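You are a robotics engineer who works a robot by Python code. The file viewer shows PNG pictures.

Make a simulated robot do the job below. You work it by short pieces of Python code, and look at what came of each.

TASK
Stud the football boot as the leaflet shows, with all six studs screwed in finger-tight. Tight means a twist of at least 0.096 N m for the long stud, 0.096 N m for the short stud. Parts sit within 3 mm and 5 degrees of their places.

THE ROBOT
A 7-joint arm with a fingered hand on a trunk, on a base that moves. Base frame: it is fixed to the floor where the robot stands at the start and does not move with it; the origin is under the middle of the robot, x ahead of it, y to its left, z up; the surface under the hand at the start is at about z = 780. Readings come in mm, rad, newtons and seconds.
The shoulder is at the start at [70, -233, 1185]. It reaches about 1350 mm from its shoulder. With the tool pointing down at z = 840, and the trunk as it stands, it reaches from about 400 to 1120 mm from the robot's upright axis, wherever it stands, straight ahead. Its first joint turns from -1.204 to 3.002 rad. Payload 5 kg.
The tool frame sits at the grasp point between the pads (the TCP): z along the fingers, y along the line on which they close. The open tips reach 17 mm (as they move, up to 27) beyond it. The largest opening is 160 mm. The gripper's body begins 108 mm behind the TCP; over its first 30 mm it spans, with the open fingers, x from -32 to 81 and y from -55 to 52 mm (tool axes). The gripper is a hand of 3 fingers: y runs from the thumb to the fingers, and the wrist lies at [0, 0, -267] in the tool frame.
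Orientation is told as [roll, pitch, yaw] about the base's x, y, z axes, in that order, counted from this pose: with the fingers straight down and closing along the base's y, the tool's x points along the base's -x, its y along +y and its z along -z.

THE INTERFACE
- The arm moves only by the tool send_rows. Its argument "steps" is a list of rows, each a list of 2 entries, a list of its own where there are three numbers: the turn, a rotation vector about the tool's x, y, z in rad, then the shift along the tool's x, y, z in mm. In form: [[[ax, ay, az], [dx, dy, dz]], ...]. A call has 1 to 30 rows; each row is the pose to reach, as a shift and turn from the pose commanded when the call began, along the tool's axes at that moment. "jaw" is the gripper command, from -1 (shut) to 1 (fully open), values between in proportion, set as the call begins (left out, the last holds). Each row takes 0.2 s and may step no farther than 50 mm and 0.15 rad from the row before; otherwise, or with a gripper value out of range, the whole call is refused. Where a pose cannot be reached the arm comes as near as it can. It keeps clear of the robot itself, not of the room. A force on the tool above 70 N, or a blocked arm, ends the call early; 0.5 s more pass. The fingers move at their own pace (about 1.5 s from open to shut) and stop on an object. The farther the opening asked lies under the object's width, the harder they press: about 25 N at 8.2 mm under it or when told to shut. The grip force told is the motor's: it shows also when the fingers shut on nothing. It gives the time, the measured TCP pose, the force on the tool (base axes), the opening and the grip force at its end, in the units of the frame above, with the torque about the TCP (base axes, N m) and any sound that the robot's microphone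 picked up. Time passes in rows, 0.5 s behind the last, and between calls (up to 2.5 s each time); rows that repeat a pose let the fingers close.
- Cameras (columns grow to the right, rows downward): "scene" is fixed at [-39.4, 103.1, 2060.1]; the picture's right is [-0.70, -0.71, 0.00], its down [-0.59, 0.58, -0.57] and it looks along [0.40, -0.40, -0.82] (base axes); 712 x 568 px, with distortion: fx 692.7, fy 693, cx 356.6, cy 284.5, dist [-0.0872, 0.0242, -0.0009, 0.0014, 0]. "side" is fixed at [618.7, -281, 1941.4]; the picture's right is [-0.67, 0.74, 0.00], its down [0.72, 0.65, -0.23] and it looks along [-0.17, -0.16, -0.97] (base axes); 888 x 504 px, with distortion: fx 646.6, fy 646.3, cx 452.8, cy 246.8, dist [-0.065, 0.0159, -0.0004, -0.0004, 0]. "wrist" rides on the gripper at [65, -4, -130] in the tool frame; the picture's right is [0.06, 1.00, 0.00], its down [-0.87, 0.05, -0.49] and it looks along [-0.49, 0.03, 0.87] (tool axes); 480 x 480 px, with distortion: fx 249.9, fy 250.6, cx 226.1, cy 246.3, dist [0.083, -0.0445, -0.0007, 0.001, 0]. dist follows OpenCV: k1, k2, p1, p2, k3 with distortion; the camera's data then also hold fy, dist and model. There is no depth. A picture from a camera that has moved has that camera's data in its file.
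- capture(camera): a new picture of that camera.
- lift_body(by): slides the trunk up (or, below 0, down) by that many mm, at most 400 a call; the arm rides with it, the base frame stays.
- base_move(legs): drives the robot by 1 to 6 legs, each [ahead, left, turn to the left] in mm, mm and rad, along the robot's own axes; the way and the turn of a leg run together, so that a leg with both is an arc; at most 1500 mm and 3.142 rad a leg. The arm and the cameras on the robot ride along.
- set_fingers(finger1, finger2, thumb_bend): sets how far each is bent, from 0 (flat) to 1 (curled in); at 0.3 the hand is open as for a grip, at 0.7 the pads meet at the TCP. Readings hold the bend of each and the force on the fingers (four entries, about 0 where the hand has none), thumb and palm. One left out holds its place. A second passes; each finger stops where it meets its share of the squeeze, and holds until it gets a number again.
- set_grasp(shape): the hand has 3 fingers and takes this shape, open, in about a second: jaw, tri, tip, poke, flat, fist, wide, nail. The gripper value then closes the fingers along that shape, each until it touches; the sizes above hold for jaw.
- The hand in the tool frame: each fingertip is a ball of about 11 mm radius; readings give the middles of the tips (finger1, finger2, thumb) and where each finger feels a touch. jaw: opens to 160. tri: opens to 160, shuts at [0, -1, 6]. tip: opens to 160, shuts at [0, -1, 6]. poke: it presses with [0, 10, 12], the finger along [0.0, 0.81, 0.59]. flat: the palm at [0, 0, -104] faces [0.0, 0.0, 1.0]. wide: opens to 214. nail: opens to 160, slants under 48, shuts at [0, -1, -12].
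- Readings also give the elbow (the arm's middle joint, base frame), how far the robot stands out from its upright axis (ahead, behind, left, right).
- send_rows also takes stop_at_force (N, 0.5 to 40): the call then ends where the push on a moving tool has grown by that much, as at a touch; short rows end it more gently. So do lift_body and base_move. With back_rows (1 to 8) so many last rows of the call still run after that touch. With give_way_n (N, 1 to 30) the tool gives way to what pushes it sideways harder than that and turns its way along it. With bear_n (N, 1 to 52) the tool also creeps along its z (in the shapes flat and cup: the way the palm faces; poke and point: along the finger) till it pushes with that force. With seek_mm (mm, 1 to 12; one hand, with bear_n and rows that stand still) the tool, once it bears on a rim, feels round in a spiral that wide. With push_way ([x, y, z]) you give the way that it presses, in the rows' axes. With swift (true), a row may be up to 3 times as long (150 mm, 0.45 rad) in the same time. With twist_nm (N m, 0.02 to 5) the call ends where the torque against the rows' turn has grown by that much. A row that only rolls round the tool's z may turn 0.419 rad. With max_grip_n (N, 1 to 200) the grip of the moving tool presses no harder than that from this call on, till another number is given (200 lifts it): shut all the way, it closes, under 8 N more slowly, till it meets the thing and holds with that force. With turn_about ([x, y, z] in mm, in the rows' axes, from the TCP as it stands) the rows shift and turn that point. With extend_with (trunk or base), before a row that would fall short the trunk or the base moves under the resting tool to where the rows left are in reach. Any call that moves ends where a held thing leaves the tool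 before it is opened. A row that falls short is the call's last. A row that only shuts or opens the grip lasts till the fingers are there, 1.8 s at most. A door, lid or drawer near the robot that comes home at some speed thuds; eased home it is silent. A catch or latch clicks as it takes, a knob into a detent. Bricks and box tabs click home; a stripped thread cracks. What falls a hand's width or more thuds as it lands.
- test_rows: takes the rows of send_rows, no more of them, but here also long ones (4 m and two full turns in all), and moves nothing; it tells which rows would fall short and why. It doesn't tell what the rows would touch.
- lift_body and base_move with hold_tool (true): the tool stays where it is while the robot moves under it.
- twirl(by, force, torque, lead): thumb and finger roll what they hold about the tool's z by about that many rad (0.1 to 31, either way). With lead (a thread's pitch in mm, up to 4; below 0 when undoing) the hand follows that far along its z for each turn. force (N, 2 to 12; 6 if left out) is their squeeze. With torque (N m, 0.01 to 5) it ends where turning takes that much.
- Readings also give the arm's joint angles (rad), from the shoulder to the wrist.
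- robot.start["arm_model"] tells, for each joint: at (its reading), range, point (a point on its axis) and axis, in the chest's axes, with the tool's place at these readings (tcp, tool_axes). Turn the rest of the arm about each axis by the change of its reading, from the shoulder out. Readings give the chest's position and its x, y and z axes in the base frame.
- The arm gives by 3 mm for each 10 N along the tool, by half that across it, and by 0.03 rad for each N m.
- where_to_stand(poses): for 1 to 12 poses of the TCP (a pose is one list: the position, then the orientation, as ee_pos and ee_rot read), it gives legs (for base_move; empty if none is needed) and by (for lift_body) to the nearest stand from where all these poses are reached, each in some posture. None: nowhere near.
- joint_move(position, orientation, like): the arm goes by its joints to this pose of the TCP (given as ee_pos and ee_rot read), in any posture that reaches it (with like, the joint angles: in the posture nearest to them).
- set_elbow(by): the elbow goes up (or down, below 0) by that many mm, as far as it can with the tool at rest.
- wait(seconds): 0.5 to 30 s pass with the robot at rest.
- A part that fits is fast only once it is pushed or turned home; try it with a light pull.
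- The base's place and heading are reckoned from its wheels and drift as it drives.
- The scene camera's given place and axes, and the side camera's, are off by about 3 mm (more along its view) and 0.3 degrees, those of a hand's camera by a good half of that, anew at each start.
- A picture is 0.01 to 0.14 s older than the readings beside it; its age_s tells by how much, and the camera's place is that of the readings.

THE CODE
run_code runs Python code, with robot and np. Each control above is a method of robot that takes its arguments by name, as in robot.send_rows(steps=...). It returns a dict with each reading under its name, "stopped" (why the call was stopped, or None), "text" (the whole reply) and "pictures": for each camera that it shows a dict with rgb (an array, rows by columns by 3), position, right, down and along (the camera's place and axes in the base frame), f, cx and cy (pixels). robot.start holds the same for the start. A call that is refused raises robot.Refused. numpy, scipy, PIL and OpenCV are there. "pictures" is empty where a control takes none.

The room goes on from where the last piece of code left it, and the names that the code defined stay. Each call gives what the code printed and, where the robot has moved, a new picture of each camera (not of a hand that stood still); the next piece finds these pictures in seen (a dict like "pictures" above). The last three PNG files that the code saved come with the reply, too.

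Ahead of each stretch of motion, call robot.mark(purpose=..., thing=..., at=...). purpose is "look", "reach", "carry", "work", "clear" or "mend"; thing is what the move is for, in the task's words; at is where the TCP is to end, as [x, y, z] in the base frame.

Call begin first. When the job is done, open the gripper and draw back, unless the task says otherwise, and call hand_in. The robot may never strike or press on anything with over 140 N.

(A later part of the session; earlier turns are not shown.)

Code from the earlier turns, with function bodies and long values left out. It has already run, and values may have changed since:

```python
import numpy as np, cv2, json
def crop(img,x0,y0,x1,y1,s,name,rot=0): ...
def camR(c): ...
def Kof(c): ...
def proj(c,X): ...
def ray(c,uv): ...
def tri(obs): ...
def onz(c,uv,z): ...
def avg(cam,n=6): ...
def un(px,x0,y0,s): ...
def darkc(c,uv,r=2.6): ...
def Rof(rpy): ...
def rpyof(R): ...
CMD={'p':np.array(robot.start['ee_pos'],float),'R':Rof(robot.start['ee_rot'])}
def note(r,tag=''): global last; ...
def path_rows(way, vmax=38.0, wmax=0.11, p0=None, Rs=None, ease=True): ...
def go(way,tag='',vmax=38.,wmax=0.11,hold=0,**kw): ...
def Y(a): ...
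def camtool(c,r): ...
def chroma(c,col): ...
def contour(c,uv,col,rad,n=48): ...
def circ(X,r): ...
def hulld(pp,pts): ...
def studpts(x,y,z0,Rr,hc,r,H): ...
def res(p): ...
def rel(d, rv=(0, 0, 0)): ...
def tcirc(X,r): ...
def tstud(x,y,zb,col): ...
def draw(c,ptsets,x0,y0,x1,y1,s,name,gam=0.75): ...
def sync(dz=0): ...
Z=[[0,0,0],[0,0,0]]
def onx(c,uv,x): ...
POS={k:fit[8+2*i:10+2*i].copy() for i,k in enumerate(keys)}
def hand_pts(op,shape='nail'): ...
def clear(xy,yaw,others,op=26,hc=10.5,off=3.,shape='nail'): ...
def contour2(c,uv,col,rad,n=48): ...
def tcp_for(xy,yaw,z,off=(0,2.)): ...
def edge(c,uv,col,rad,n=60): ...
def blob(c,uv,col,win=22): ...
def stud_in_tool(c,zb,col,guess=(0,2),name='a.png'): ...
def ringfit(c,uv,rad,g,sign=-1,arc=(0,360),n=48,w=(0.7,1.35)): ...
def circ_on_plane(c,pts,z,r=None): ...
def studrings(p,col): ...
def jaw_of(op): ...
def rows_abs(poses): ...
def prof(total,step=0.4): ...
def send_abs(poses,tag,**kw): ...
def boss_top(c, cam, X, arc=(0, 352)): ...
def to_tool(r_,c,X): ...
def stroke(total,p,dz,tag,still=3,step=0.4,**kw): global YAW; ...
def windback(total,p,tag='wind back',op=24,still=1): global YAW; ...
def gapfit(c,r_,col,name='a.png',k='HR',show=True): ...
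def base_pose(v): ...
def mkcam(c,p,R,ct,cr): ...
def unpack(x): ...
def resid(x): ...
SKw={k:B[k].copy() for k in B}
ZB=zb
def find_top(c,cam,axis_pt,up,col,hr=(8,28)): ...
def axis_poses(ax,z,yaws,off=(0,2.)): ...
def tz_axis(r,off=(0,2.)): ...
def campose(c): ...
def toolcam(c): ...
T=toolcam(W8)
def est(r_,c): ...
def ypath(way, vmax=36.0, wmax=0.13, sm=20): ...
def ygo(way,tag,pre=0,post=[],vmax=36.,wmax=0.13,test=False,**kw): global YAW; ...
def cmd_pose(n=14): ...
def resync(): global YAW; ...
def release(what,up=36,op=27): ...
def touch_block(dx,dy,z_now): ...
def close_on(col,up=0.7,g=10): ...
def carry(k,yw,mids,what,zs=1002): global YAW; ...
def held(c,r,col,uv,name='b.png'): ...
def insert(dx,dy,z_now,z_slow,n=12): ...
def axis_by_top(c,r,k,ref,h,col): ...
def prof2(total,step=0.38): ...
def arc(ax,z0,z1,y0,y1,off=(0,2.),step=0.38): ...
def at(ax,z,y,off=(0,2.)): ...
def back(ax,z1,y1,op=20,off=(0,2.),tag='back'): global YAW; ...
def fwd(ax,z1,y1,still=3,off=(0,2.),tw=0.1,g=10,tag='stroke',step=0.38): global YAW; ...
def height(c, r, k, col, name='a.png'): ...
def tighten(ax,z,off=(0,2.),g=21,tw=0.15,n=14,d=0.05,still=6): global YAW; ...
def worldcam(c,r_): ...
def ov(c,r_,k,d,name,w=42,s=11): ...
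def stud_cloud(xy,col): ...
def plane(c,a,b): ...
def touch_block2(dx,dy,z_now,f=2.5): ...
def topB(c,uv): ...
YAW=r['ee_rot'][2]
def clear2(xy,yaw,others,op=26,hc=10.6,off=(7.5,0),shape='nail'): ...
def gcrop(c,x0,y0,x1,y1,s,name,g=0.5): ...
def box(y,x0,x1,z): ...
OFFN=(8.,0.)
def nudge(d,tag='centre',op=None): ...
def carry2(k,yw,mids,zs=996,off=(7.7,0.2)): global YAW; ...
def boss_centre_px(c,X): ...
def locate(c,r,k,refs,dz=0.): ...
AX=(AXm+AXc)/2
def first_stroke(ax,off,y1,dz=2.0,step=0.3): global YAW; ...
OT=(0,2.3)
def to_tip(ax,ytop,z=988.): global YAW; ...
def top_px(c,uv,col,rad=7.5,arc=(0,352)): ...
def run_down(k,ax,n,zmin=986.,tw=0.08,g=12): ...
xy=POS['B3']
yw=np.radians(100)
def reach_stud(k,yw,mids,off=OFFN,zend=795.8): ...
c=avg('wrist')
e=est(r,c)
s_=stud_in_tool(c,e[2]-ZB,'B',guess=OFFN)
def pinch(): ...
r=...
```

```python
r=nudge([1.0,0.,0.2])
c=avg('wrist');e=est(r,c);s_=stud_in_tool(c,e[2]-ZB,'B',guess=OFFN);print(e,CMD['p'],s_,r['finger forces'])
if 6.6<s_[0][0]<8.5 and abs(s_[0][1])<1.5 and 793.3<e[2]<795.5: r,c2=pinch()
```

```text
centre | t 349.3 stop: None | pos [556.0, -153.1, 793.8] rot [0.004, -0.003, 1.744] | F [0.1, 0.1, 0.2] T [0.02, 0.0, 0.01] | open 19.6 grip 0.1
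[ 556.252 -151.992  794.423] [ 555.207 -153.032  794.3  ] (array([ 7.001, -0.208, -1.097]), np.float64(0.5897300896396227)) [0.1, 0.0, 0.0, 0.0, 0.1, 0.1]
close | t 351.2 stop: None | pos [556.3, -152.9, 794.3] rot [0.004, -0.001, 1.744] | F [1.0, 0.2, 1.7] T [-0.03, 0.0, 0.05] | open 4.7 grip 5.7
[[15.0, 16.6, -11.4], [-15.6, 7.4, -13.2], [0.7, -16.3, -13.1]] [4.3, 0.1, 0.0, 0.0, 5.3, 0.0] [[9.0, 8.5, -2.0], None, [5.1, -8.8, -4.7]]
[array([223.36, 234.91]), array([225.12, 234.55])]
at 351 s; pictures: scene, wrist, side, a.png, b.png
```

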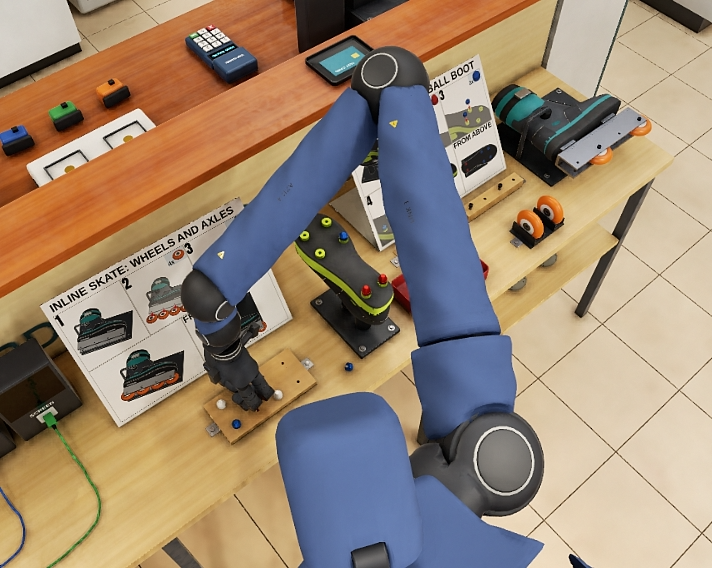

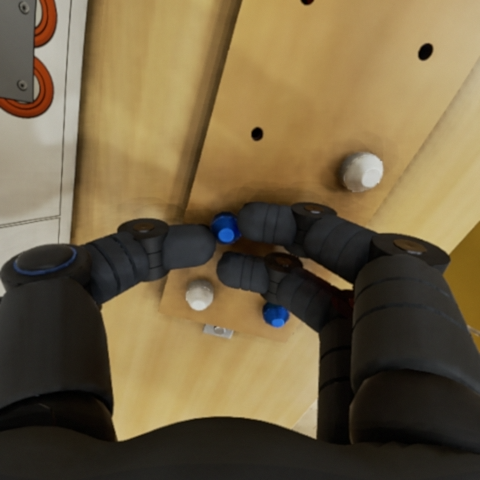

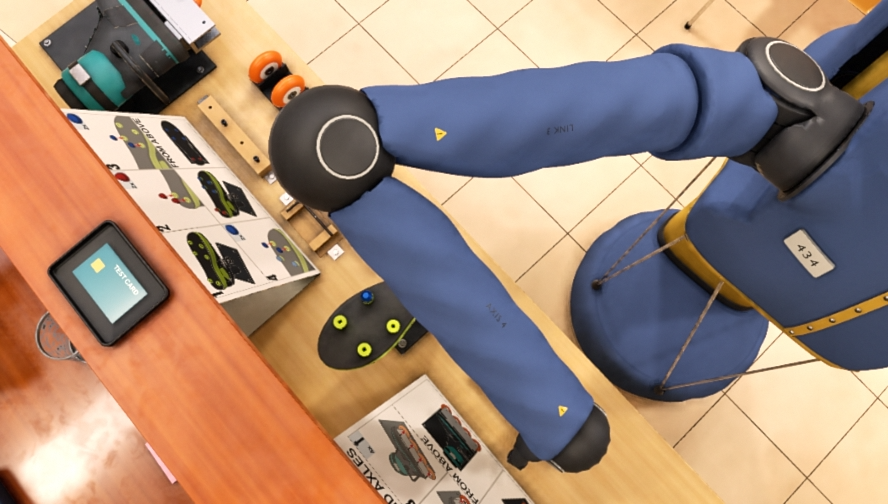

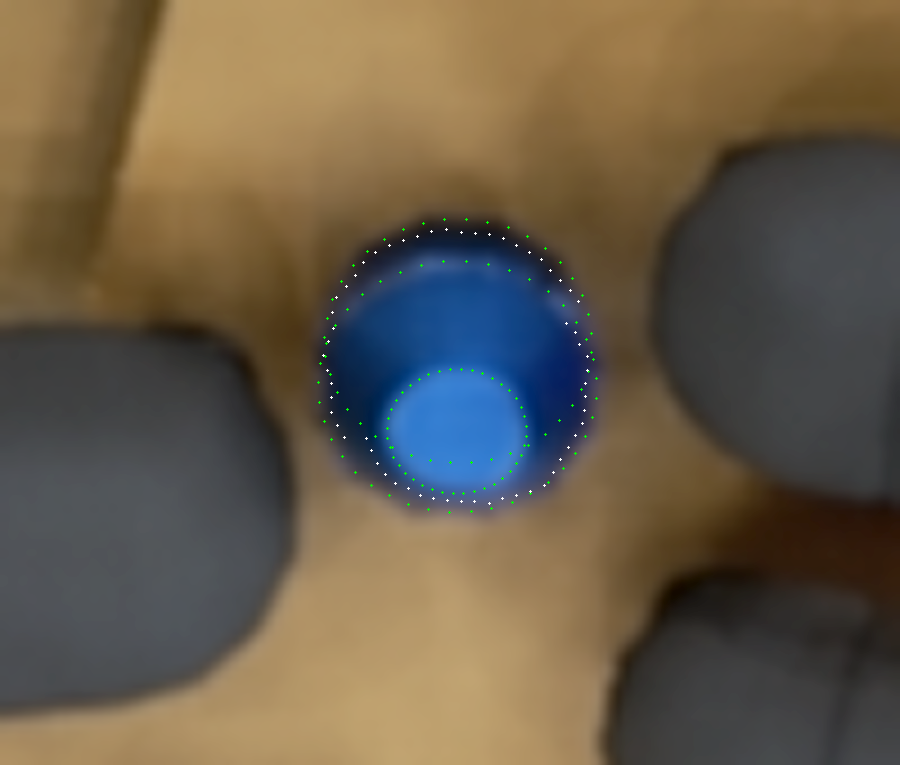

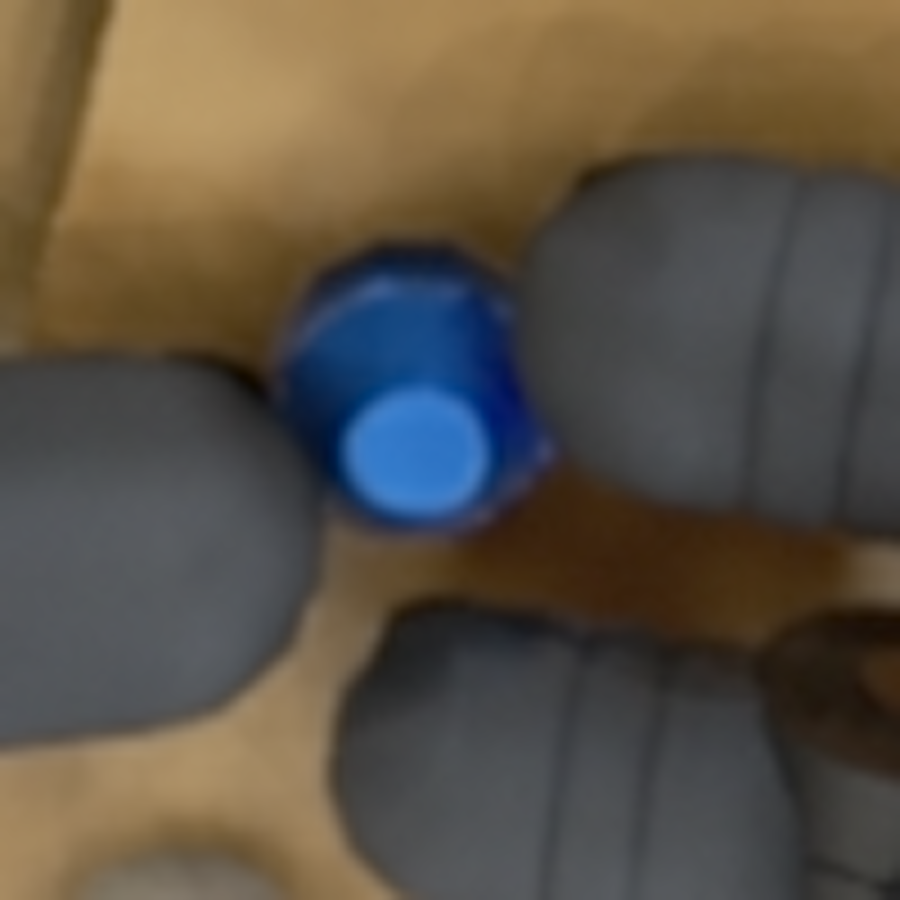

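```python
tg=tcp_for(SKw['ML'],np.radians(125),996,off=(7.5,0.4))
robot.mark(purpose="carry",thing="short blue stud to the middle socket",at=[round(float(v),1) for v in tg])
r=note(robot.send_rows(steps=[[[0,0,0],[0,0,-1.5]],[[0,0,0],[0,0,-3.5]]]),'lift');print(r['fingertips'],r['finger forces'],r.get('touch'))
c=avg('wrist',4);print(topB(c,(225,234.6)));gcrop(c,180,185,280,285,9,'b.png',0.7)
```

```text
lift | t 351.9 stop: None | pos [554.4, -153.3, 799.8] rot [0.004, -0.003, 1.744] | F [1.0, -0.1, -0.2] T [0.0, -0.02, -0.03] | open 4.3 grip 5.6
[[15.0, 16.6, -11.4], [-15.6, 7.4, -13.2], [0.7, -16.3, -13.1]] [3.9, 0.1, 0.0, 0.1, 5.1, 0.0] [[8.8, 8.9, -2.0], None, [6.4, -8.7, -3.8]]
[226.07 234.41]
at 352 s; pictures: scene, wrist, side, b.png
```

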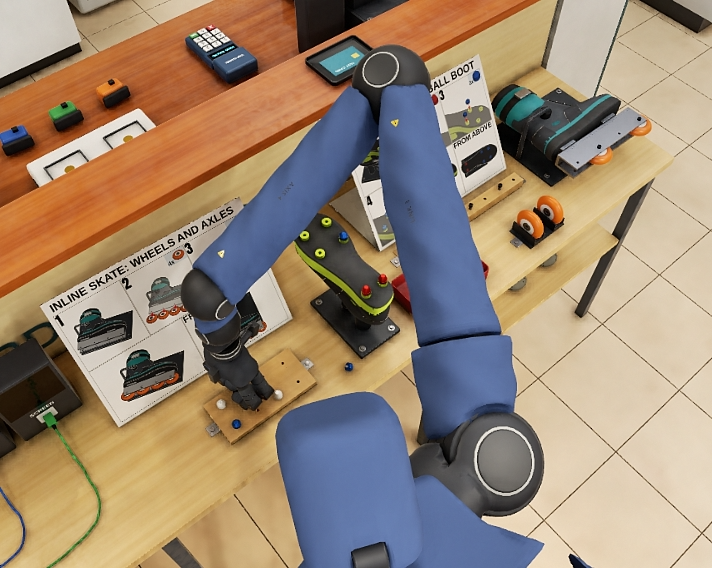

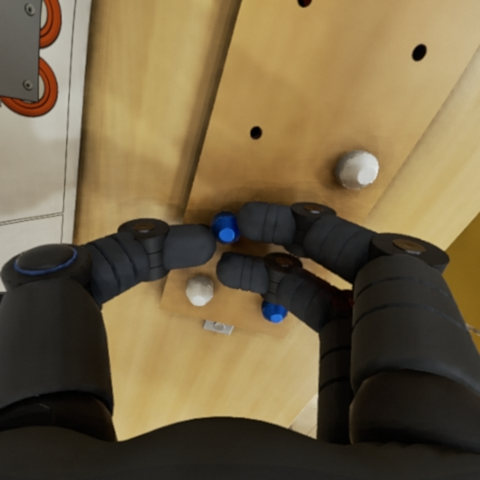

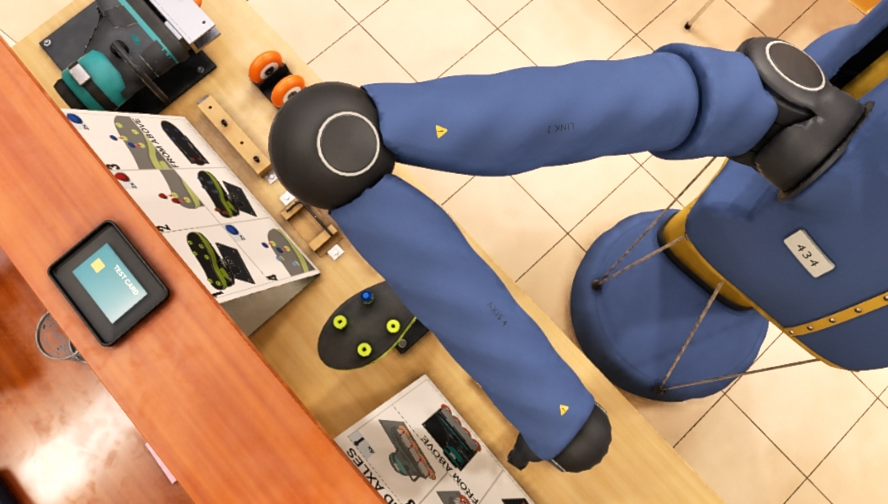

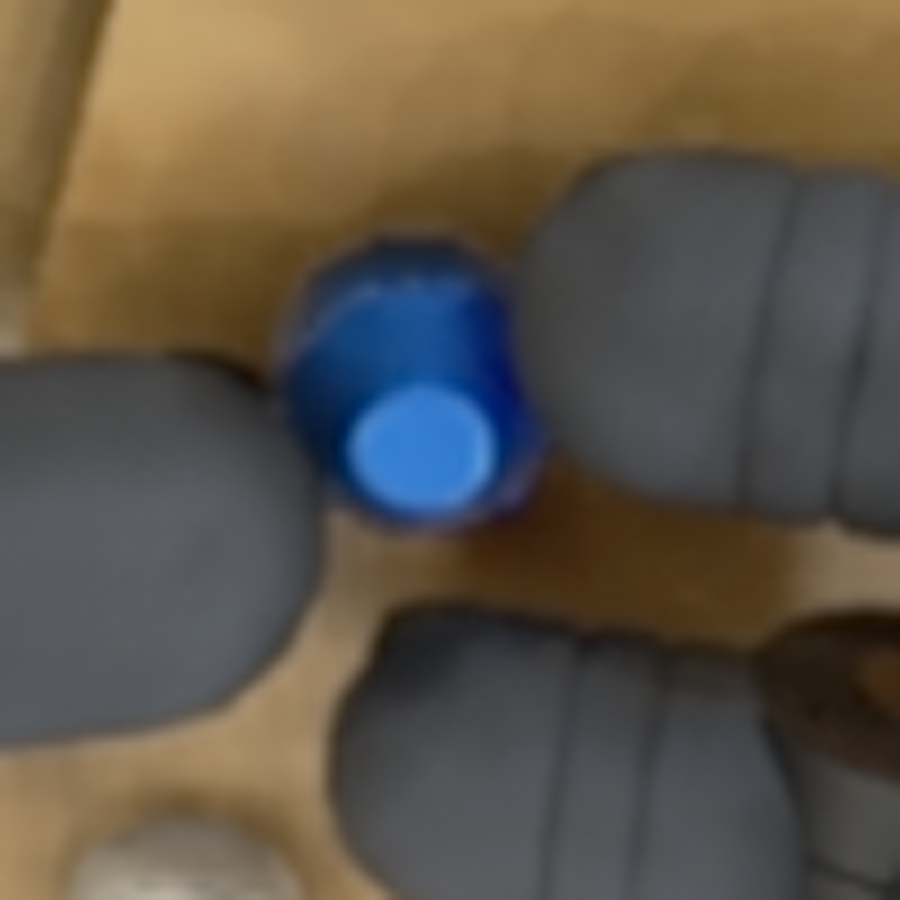

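```python
c=avg('wrist',3);tp=topB(c,(226,234.4));print(tp)
assert np.linalg.norm(tp-[226.07,234.41])<0.8
y=np.radians(125)
r=carry2('ML',y,[([552,-220,955],np.radians(110)),([565,-320,1018],np.radians(120))],off=(7.7,0.6))
c=avg('wrist');e=est(r,c);print(e,topB(c,(226,234.4)))
Xk=locate(c,r,'ML',['TR','TL'],1);print(Xk)
gcrop(c,150,160,320,330,6,'b.png',0.7)
```

```text
[226.36 234.36]
commanded [ 555.296 -152.765  798.106] [-0.    -0.001  1.745] 0.27 14 measured [554.4, -153.3, 799.8] [0.004, -0.003, 1.744]
16 every row is in reach
carry | t 355.5 stop: None | pos [595.9, -414.0, 994.5] rot [0.006, -0.003, 2.185] | F [-0.2, 0.3, -0.2] T [0.0, -0.03, 0.01] | open 4.4 grip 6.0
     j7 -1.176 tips [[15.0, 16.6, -11.4], [-15.6, 7.4, -13.2], [0.7, -16.3, -13.1]] ff [4.7, 0.0, 0.1, 0.0, 4.8, 0.1] [[9.2, 9.2, -2.0], None, [5.2, -8.2, -4.9]] 
[ 595.646 -413.406  995.031] [225.44 234.29]
   TR [-1.41  0.5 ] 9.54 0.09
   TL [-1.26  0.82] 9.53 0.06
[ 7.437  2.111 24.807]
at 356 s; pictures: scene, wrist, side, b.png
```

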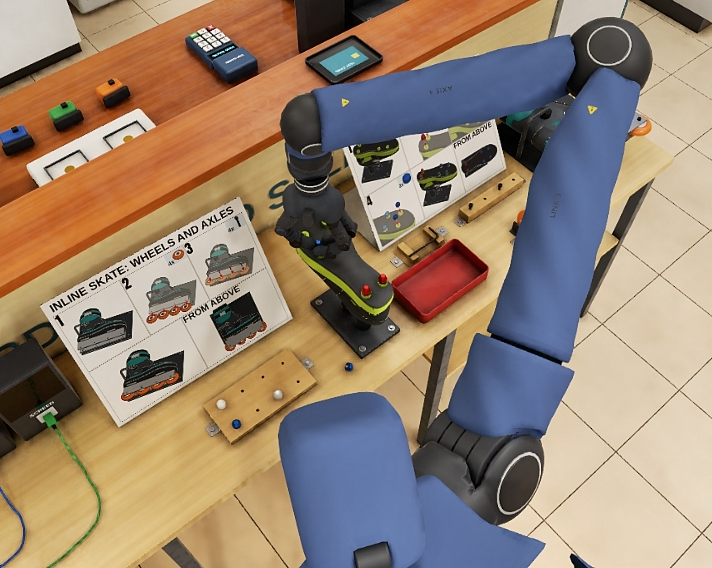

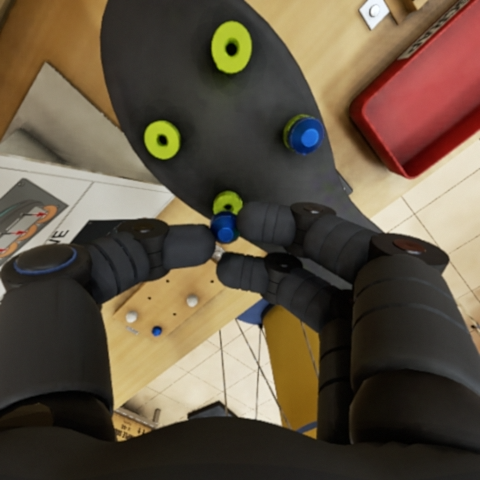

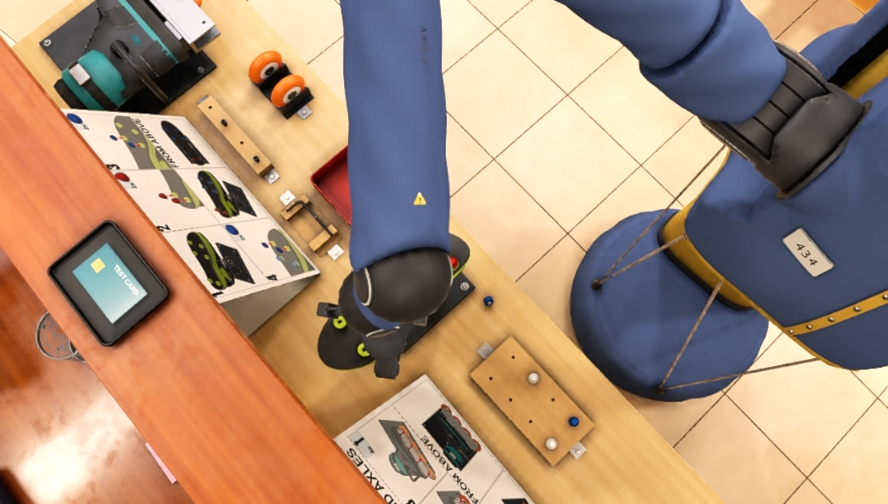

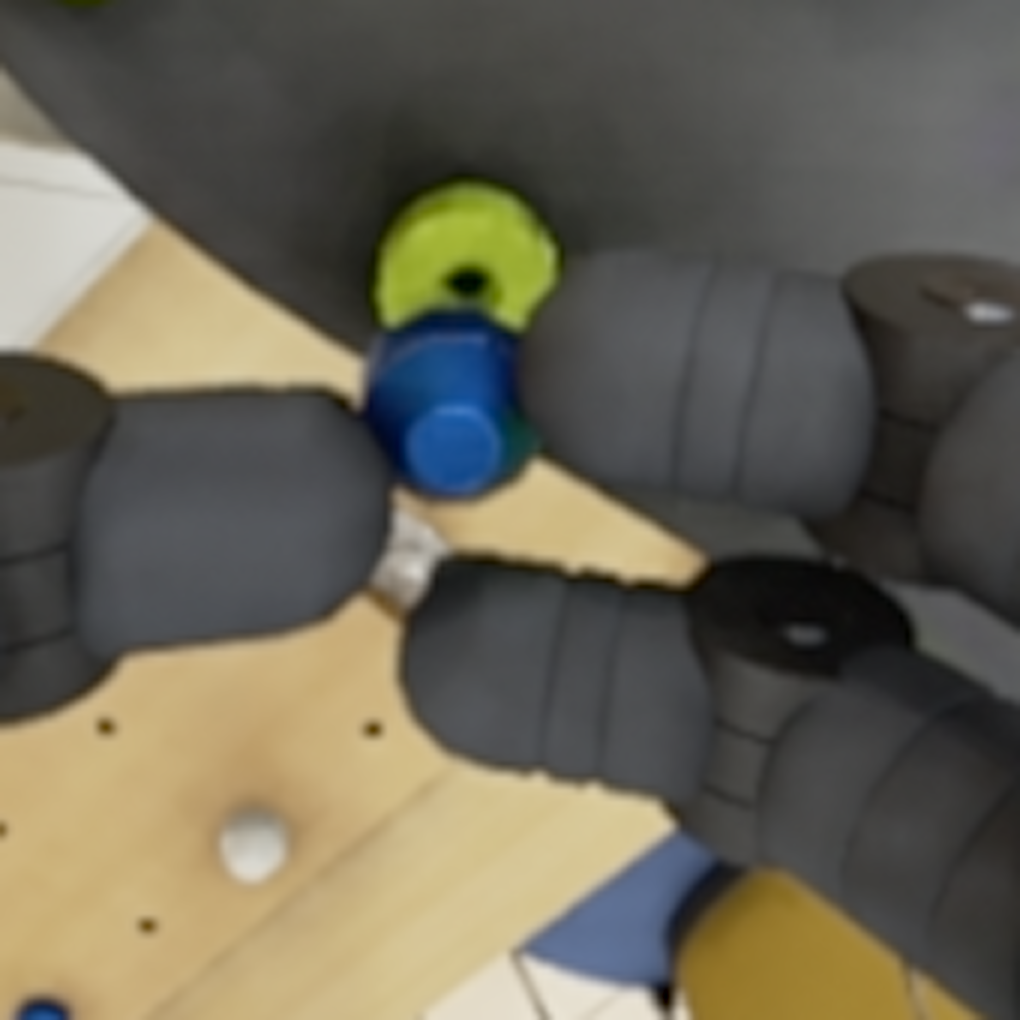

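```python
print(onz(T,(227.3,206.7),Xk[2]))
pts=boss_top(c,T,Xk+[0,0,6],arc=(200,340));print(circ_on_plane(T,pts,Xk[2]+6,9.8))
print(stud_in_tool(c,0.4,'B',guess=(7.5,0.5)))
print(onz(T,(225.44,234.29),0.4-12.5))
```

```text
[ 9.224  1.996 24.807]
(array([7.94 , 2.344]), np.float64(0.6612590981679438))
(array([ 7.827,  0.548, -1.513]), np.float64(1.7924397576692621))
[  8.022   0.861 -12.1  ]
at 356 s; pictures: a.png
```

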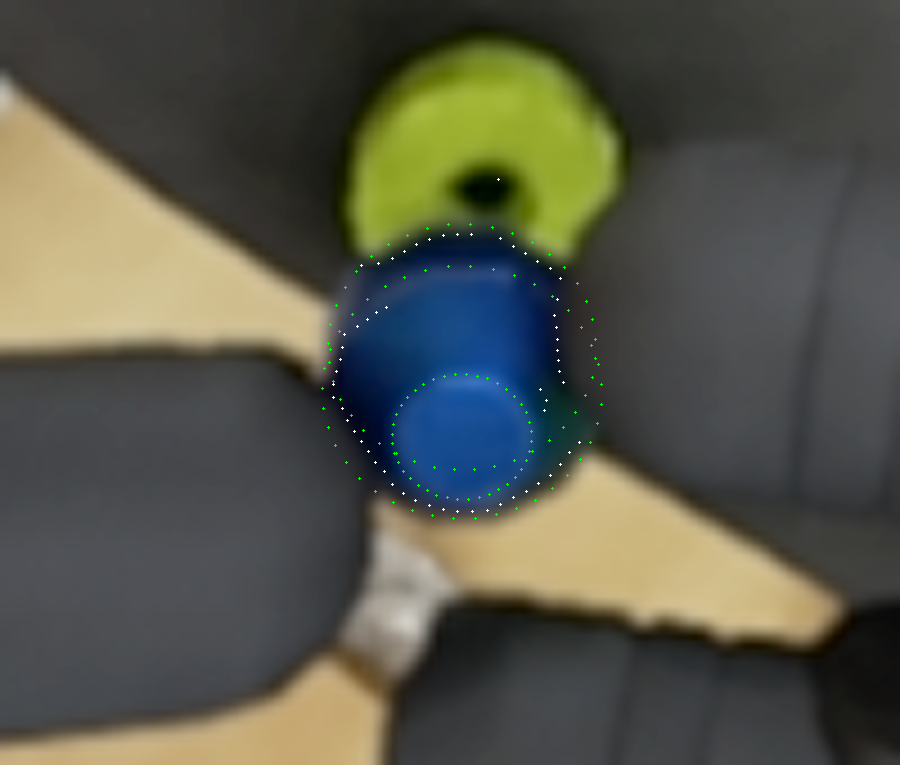

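```python
c0,r=insert(-0.1,1.5,e[2],979.5,n=9)
c=avg('wrist',3);print(topB(c0,(225.4,234.3)),topB(c,(225.4,232)),est(r,c))
gcrop(c0,180,185,280,285,9,'a.png',0.7);gcrop(c,180,185,280,285,9,'b.png',0.7)
```

```text
approach | t 356.6 stop: None | pos [594.3, -415.4, 979.8] rot [0.006, -0.001, 2.185] | F [-0.2, -0.6, 0.1] T [0.0, 0.02, 0.01] | open 4.5 grip 6.2
touch | t 358.1 stop: stopped in row 5: the force on the tool changed by as much as was asked; the commanded pose now lies on the row's line, as far along as the tool got | pos [594.9, -415.4, 976.7] rot [0.006, -0.001, 2.185] | F [1.8, -2.3, 0.2] T [-0.03, 0.04, -0.01] | open 3.2 grip 5.8
[[15.3, 14.6, -10.6], [-14.4, 5.7, -13.0], [0.8, -16.5, -11.4]] [4.9, 0.0, 0.1, 0.0, 5.0, 0.0] [[8.6, 8.2, -2.8], None, [6.7, -8.6, -1.2]]
[224.93 234.28] [224.61 230.97] [ 595.096 -414.596  977.473]
at 358 s; pictures: scene, wrist, side, a.png, b.png
```

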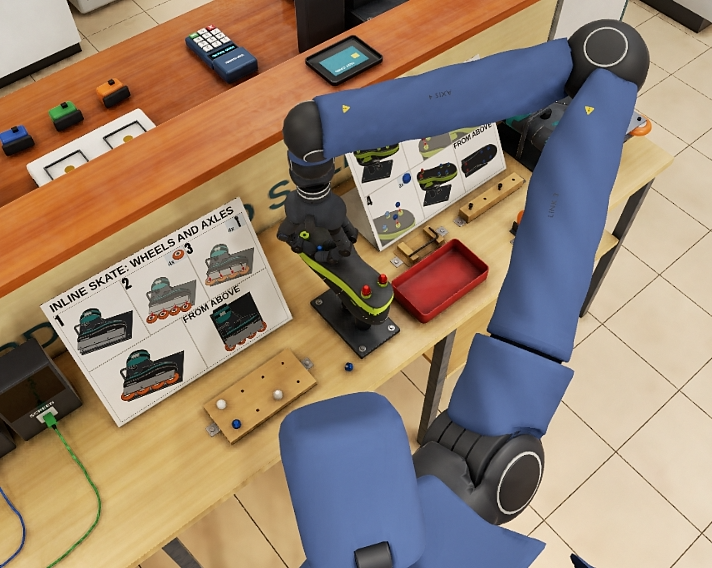

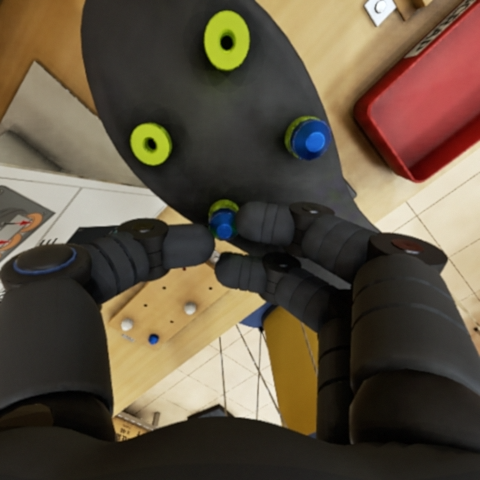

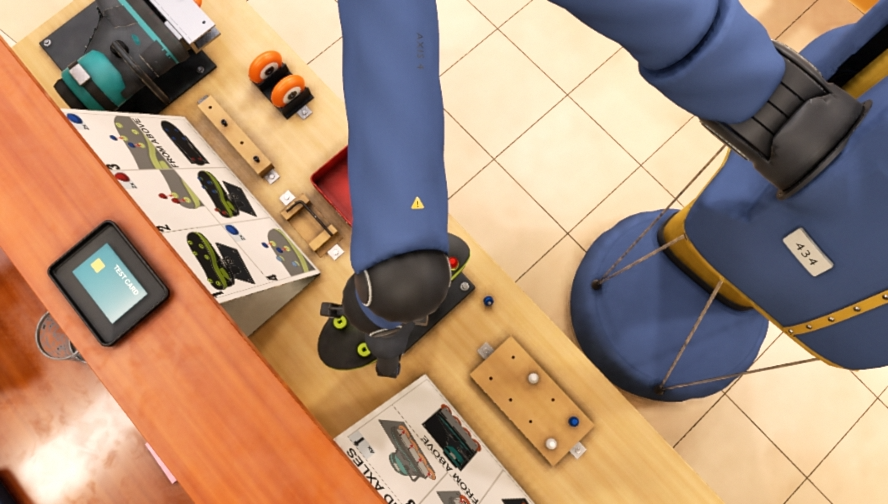

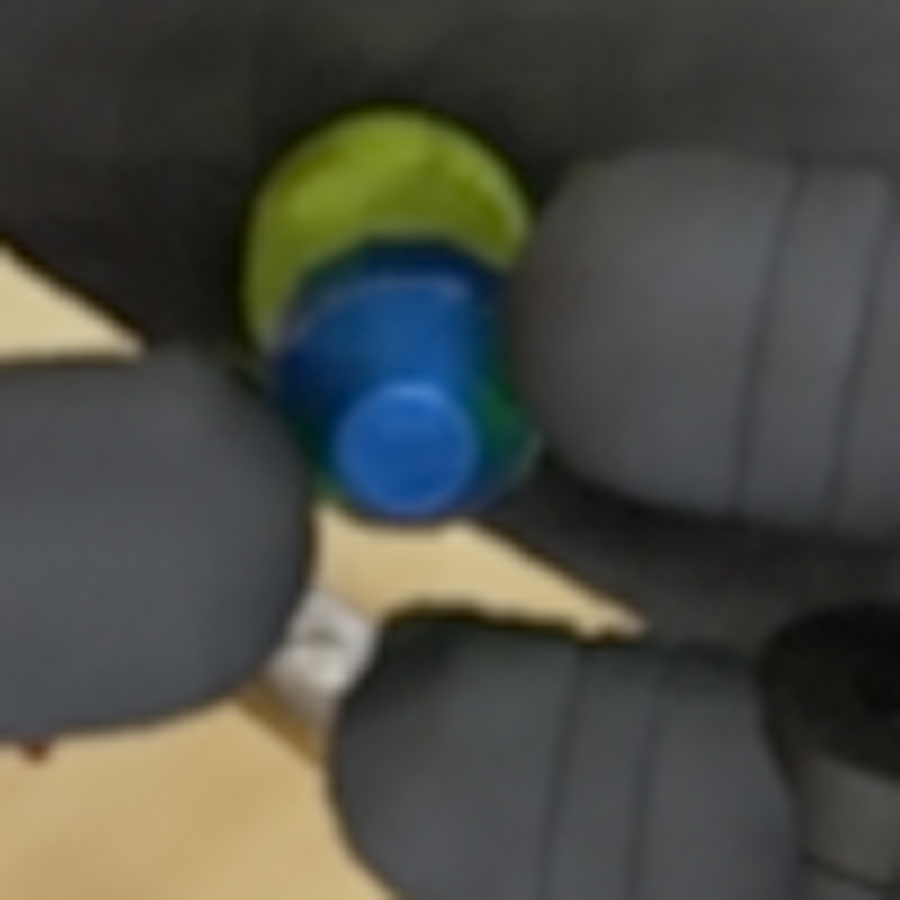

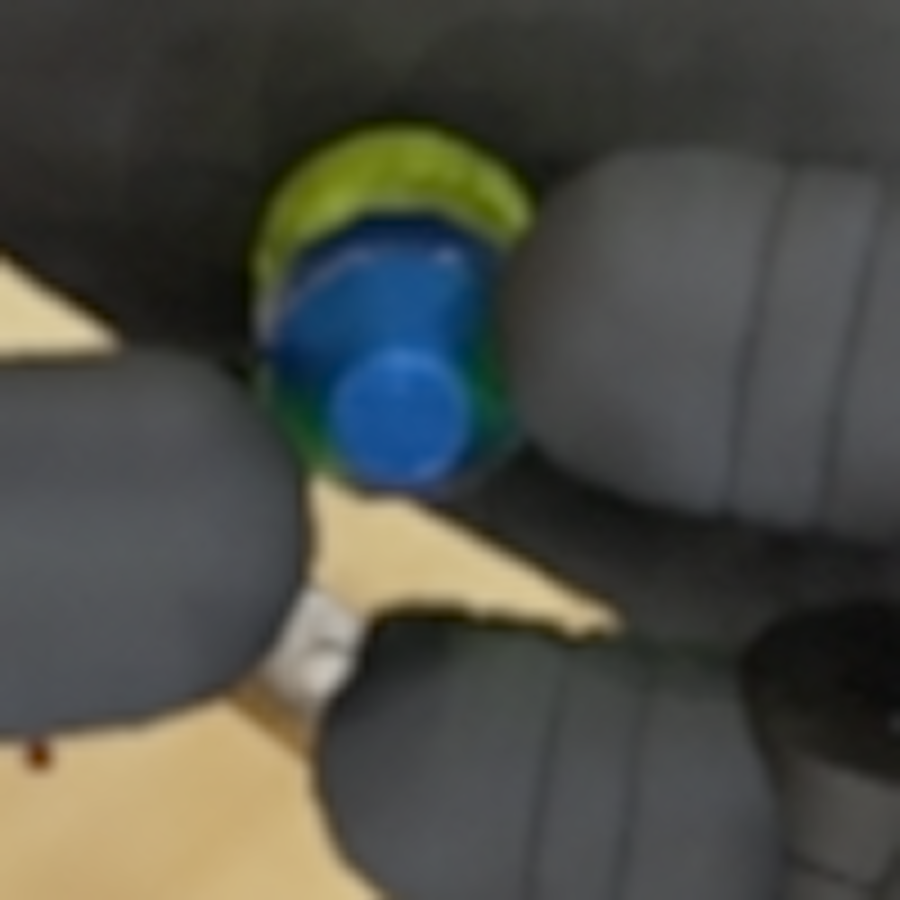

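```python
resync()
print(height(c,r,'ML','B'))
e=est(r,c)
for nm,p in (('cmd',CMD['p']),('est',e)): print(nm,(p+Y(YAW)@[7.7,0.2,0])[:2])
print(SKw['ML'])
```

```text
commanded [ 594.154 -415.707  978.235] [ 0.    -0.     2.181] 0.26 14 measured [594.9, -415.4, 976.7] [0.006, -0.001, 2.185]
{'axis': array([7.94, 0.01, 8.26]), 'h': np.float64(15.91), 'ytop': np.float64(0.24), 'fit': np.float64(0.06)}
cmd [ 598.405 -422.13 ]
est [ 599.348 -421.019]
[ 599.35  -421.437  969.207]
at 358 s; pictures: scene, wrist, side, a.png
```

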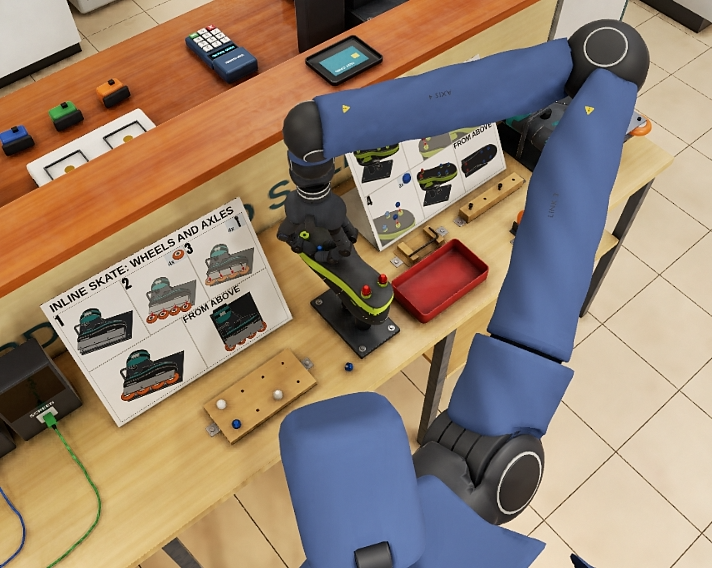

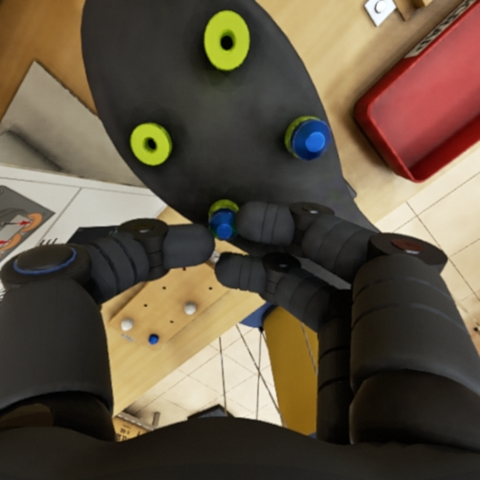

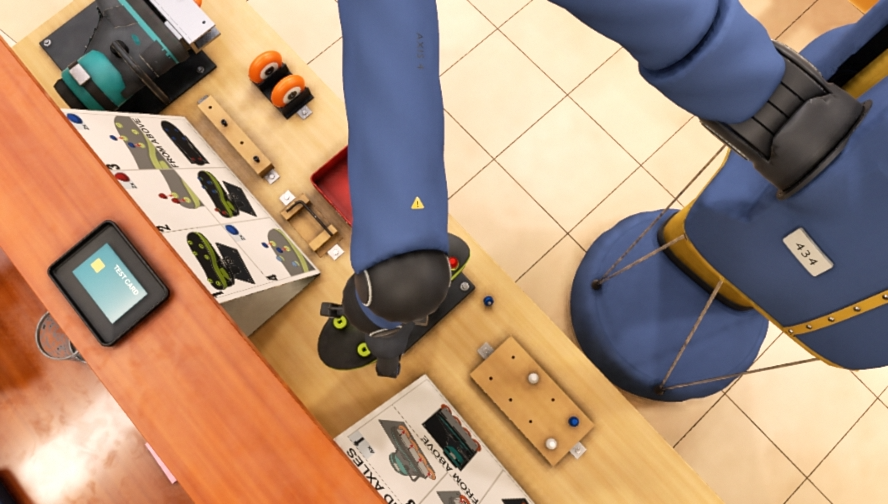

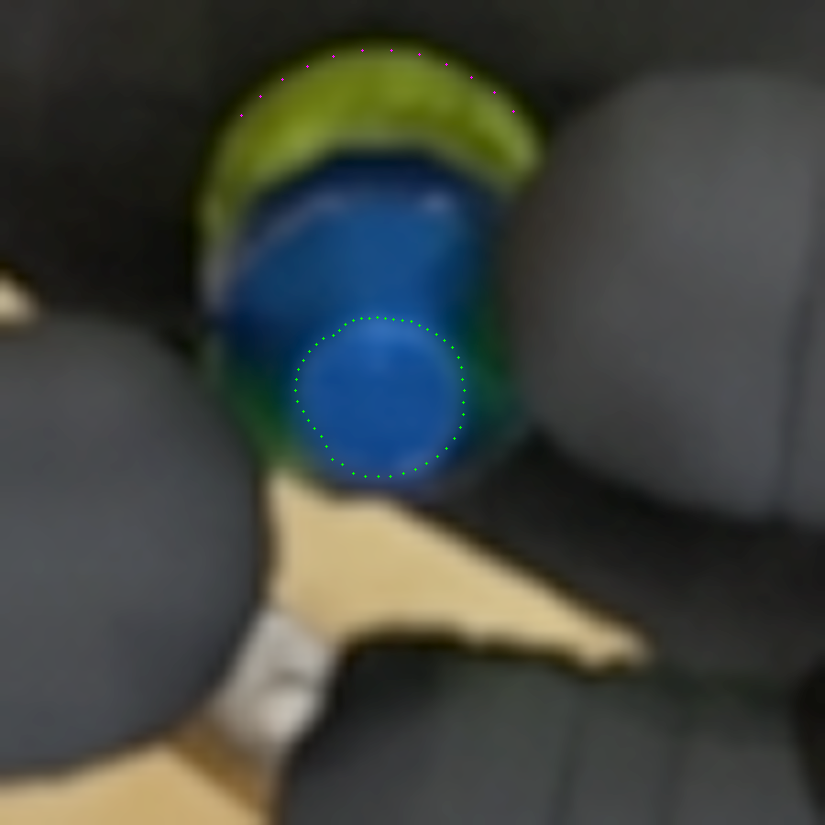

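```python
AX=np.array([599.0,-421.5]);z0=CMD['p'][2]
y1=np.radians(-100)
while len(arc(AX,z0-0.7,z0-1.5,YAW,y1,(7.9,0.1),0.14))>30: y1+=0.02
print(np.degrees(y1),len(arc(AX,z0-0.7,z0-1.5,YAW,y1,(7.9,0.1),0.14)))
robot.mark(purpose="work",thing="screw the short blue stud into the middle socket",at=[round(float(v),1) for v in at(AX,z0-1.5,y1,(7.9,0.1))[0]])
r=first_stroke(AX,(7.9,0.1),y1,dz=1.6,step=0.14)
c=avg('wrist',3);print(height(c,r,'ML','B'),np.degrees(YAW))
```

```text
-100.0 29
first stroke | t 364.3 stop: None | pos [597.6, -429.5, 976.6] rot [0.002, 0.006, -1.752] | F [0.8, -2.6, 2.4] T [0.02, -0.06, -0.02] | open 3.8 grip 5.8
     j7 2.73 tips [[15.0, 16.7, -10.4], [-14.4, 5.7, -13.0], [0.0, -15.9, -13.0]] ff [6.3, 0.0, 0.1, 0.0, 5.7, 0.0] [[10.2, 8.4, -2.0], None, [7.2, -7.7, -1.9]] 
{'axis': array([7.58, 0.52, 8.11]), 'h': np.float64(16.09), 'ytop': np.float64(0.58), 'fit': np.float64(0.06)} -100.0
at 364 s; pictures: scene, wrist, side, a.png
```

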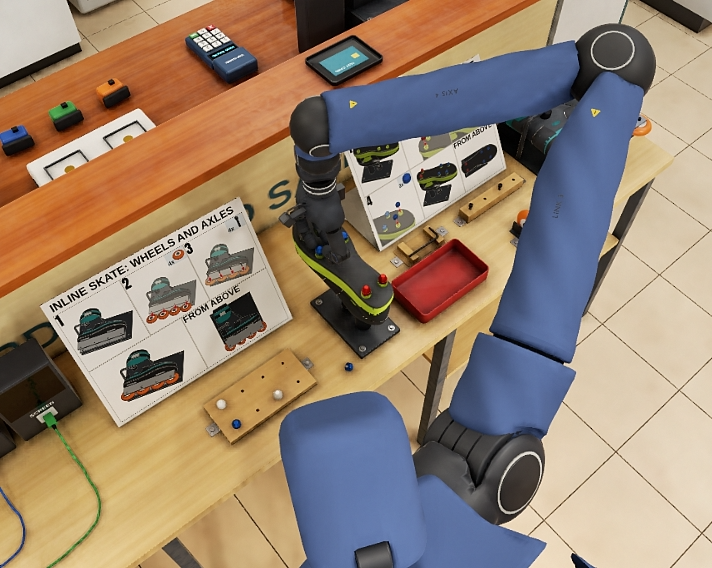

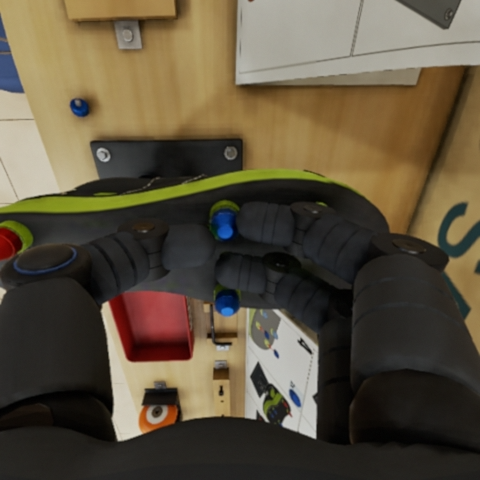

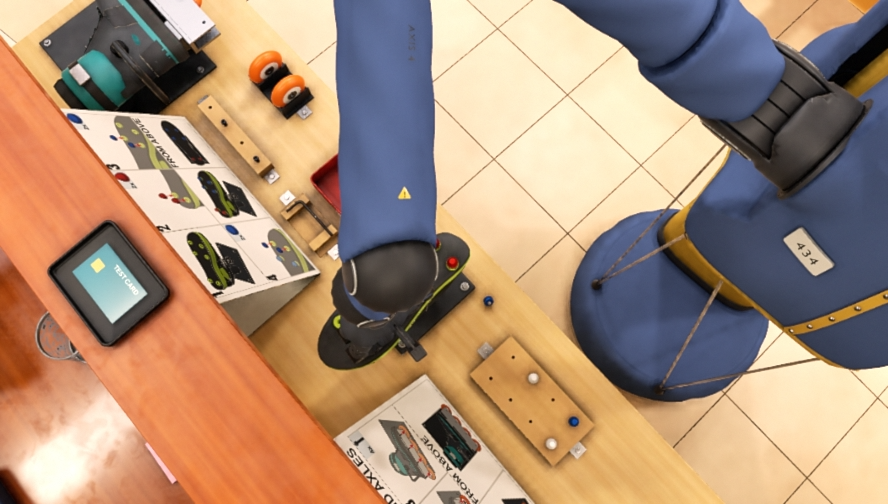

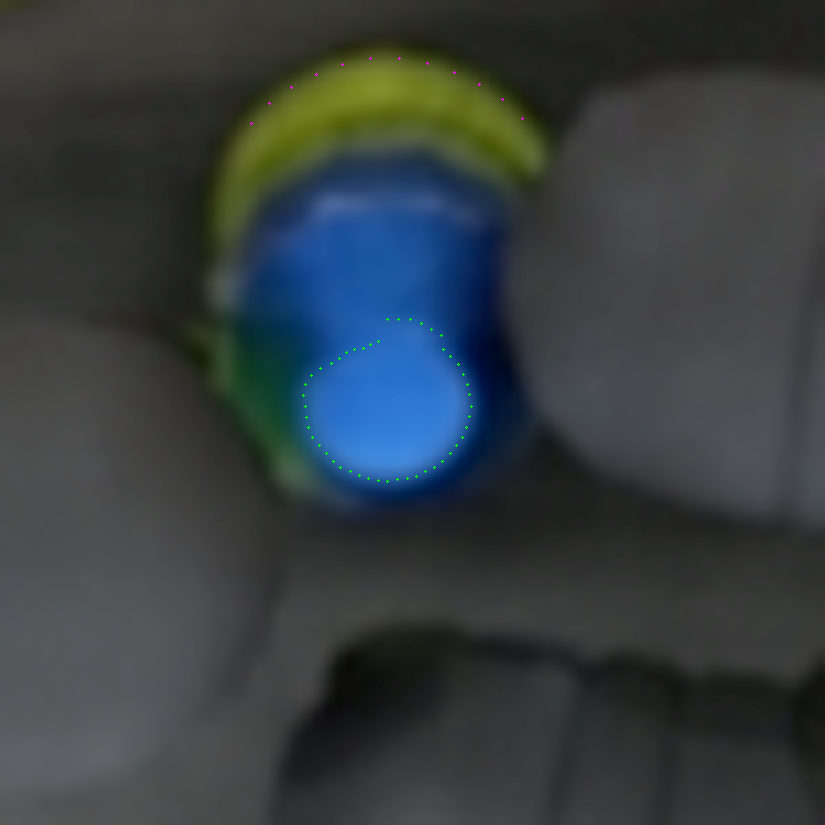

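```python
FALL=[(worldcam(c,r),c)]
AX=np.array([599.2,-421.5])
r=to_tip(AX,np.radians(206))
c=avg('wrist',3);print(height(c,r,'ML','B'))
r,seated=run_down('ML',AX,2)
```

```text
rise | t 366.5 stop: None | pos [597.3, -419.9, 1007.5] rot [0.004, 0.004, -1.749] | F [0.5, 0.1, 0.2] T [-0.02, 0.0, 0.0] | open 37.6 grip 0.0
     j7 2.737 tips [[14.4, 31.3, -11.4], [-15.0, 30.2, -11.6], [-0.6, -32.8, -12.5]] ff [0.0, 0.1, 0.1, 0.0, 0.0, 0.0] None 
tip | t 367.4 stop: None | pos [596.5, -420.2, 1005.9] rot [0.002, 0.004, -1.747] | F [0.4, 0.1, -0.3] T [0.01, -0.02, -0.01] | open 157.8 grip 0.1
wind back | t 371.7 stop: None | pos [598.0, -419.8, 987.3] rot [0.0, 0.001, -2.687] | F [-0.3, 0.0, 0.0] T [-0.01, -0.01, 0.0] | open 23.7 grip 0.0
     j7 -2.564 tips [[14.8, 22.4, 5.3], [-15.5, 22.9, 6.2], [-0.5, -23.6, 5.5]] ff [0.1, 0.1, 0.1, 0.0, 0.0, 0.0] None 
{'axis': array([-0.14,  3.46, 18.71]), 'h': np.float64(16.18), 'ytop': np.float64(3.39), 'fit': np.float64(0.06)}
stroke | t 376.6 stop: None | pos [595.9, -420.4, 987.5] rot [-0.004, -0.003, -1.96] | F [-3.7, 0.6, 2.6] T [0.02, 0.04, -0.01] | open 4.7 grip 11.5
     j7 2.951 tips [[15.6, 9.0, 5.9], [-15.1, 11.1, 6.1], [-0.1, -14.5, 3.7]] ff [6.5, 6.3, 0.0, 0.1, 11.5, 0.1] [[7.2, 6.3, 5.9], [-7.5, 6.8, 5.1], [1.1, -5.7, 5.2]] 
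back | t 381.3 stop: None | pos [598.9, -418.4, 987.5] rot [-0.001, -0.002, -2.69] | F [-0.4, -0.1, 0.1] T [0.02, 0.03, 0.0] | open 23.4 grip 0.2
     j7 -2.557 tips [[15.1, 22.2, 6.5], [-15.7, 22.0, 5.6], [-0.2, -23.2, 4.9]] ff [0.0, 0.0, 0.0, 0.0, 0.0, 0.0] None 
{'axis': array([-0.63,  2.86, 18.33]), 'h': np.float64(15.62), 'ytop': np.float64(2.76), 'fit': np.float64(0.06)}
stroke | t 386.2 stop: None | pos [596.1, -421.0, 985.6] rot [-0.008, -0.001, -1.959] | F [-5.5, 2.7, 0.1] T [0.01, -0.01, 0.02] | open 7.0 grip 12.2
     j7 2.948 tips [[15.1, 9.5, 4.3], [-15.3, 13.1, 4.8], [0.2, -15.3, 3.7]] ff [7.3, 4.3, 0.1, 0.0, 11.7, 0.0] [[8.1, 6.6, 4.8], [-7.5, 8.5, 4.9], [-0.7, -5.9, 4.7]] 
back | t 391.5 stop: None | pos [599.5, -419.0, 985.6] rot [-0.003, 0.0, -2.683] | F [-0.6, -0.3, 0.8] T [-0.01, 0.0, 0.02] | open 20.9 grip 0.1
     j7 -2.569 tips [[14.6, 22.1, 6.8], [-14.6, 21.6, 6.7], [0.3, -23.3, 4.9]] ff [0.0, 0.1, 0.0, 0.0, 0.0, 0.0] None 
{'axis': array([-0.5 ,  2.41, 17.11]), 'h': np.float64(14.81), 'ytop': np.float64(2.38), 'fit': np.float64(0.08)}
at 392 s; pictures: scene, wrist, side, a.png
```

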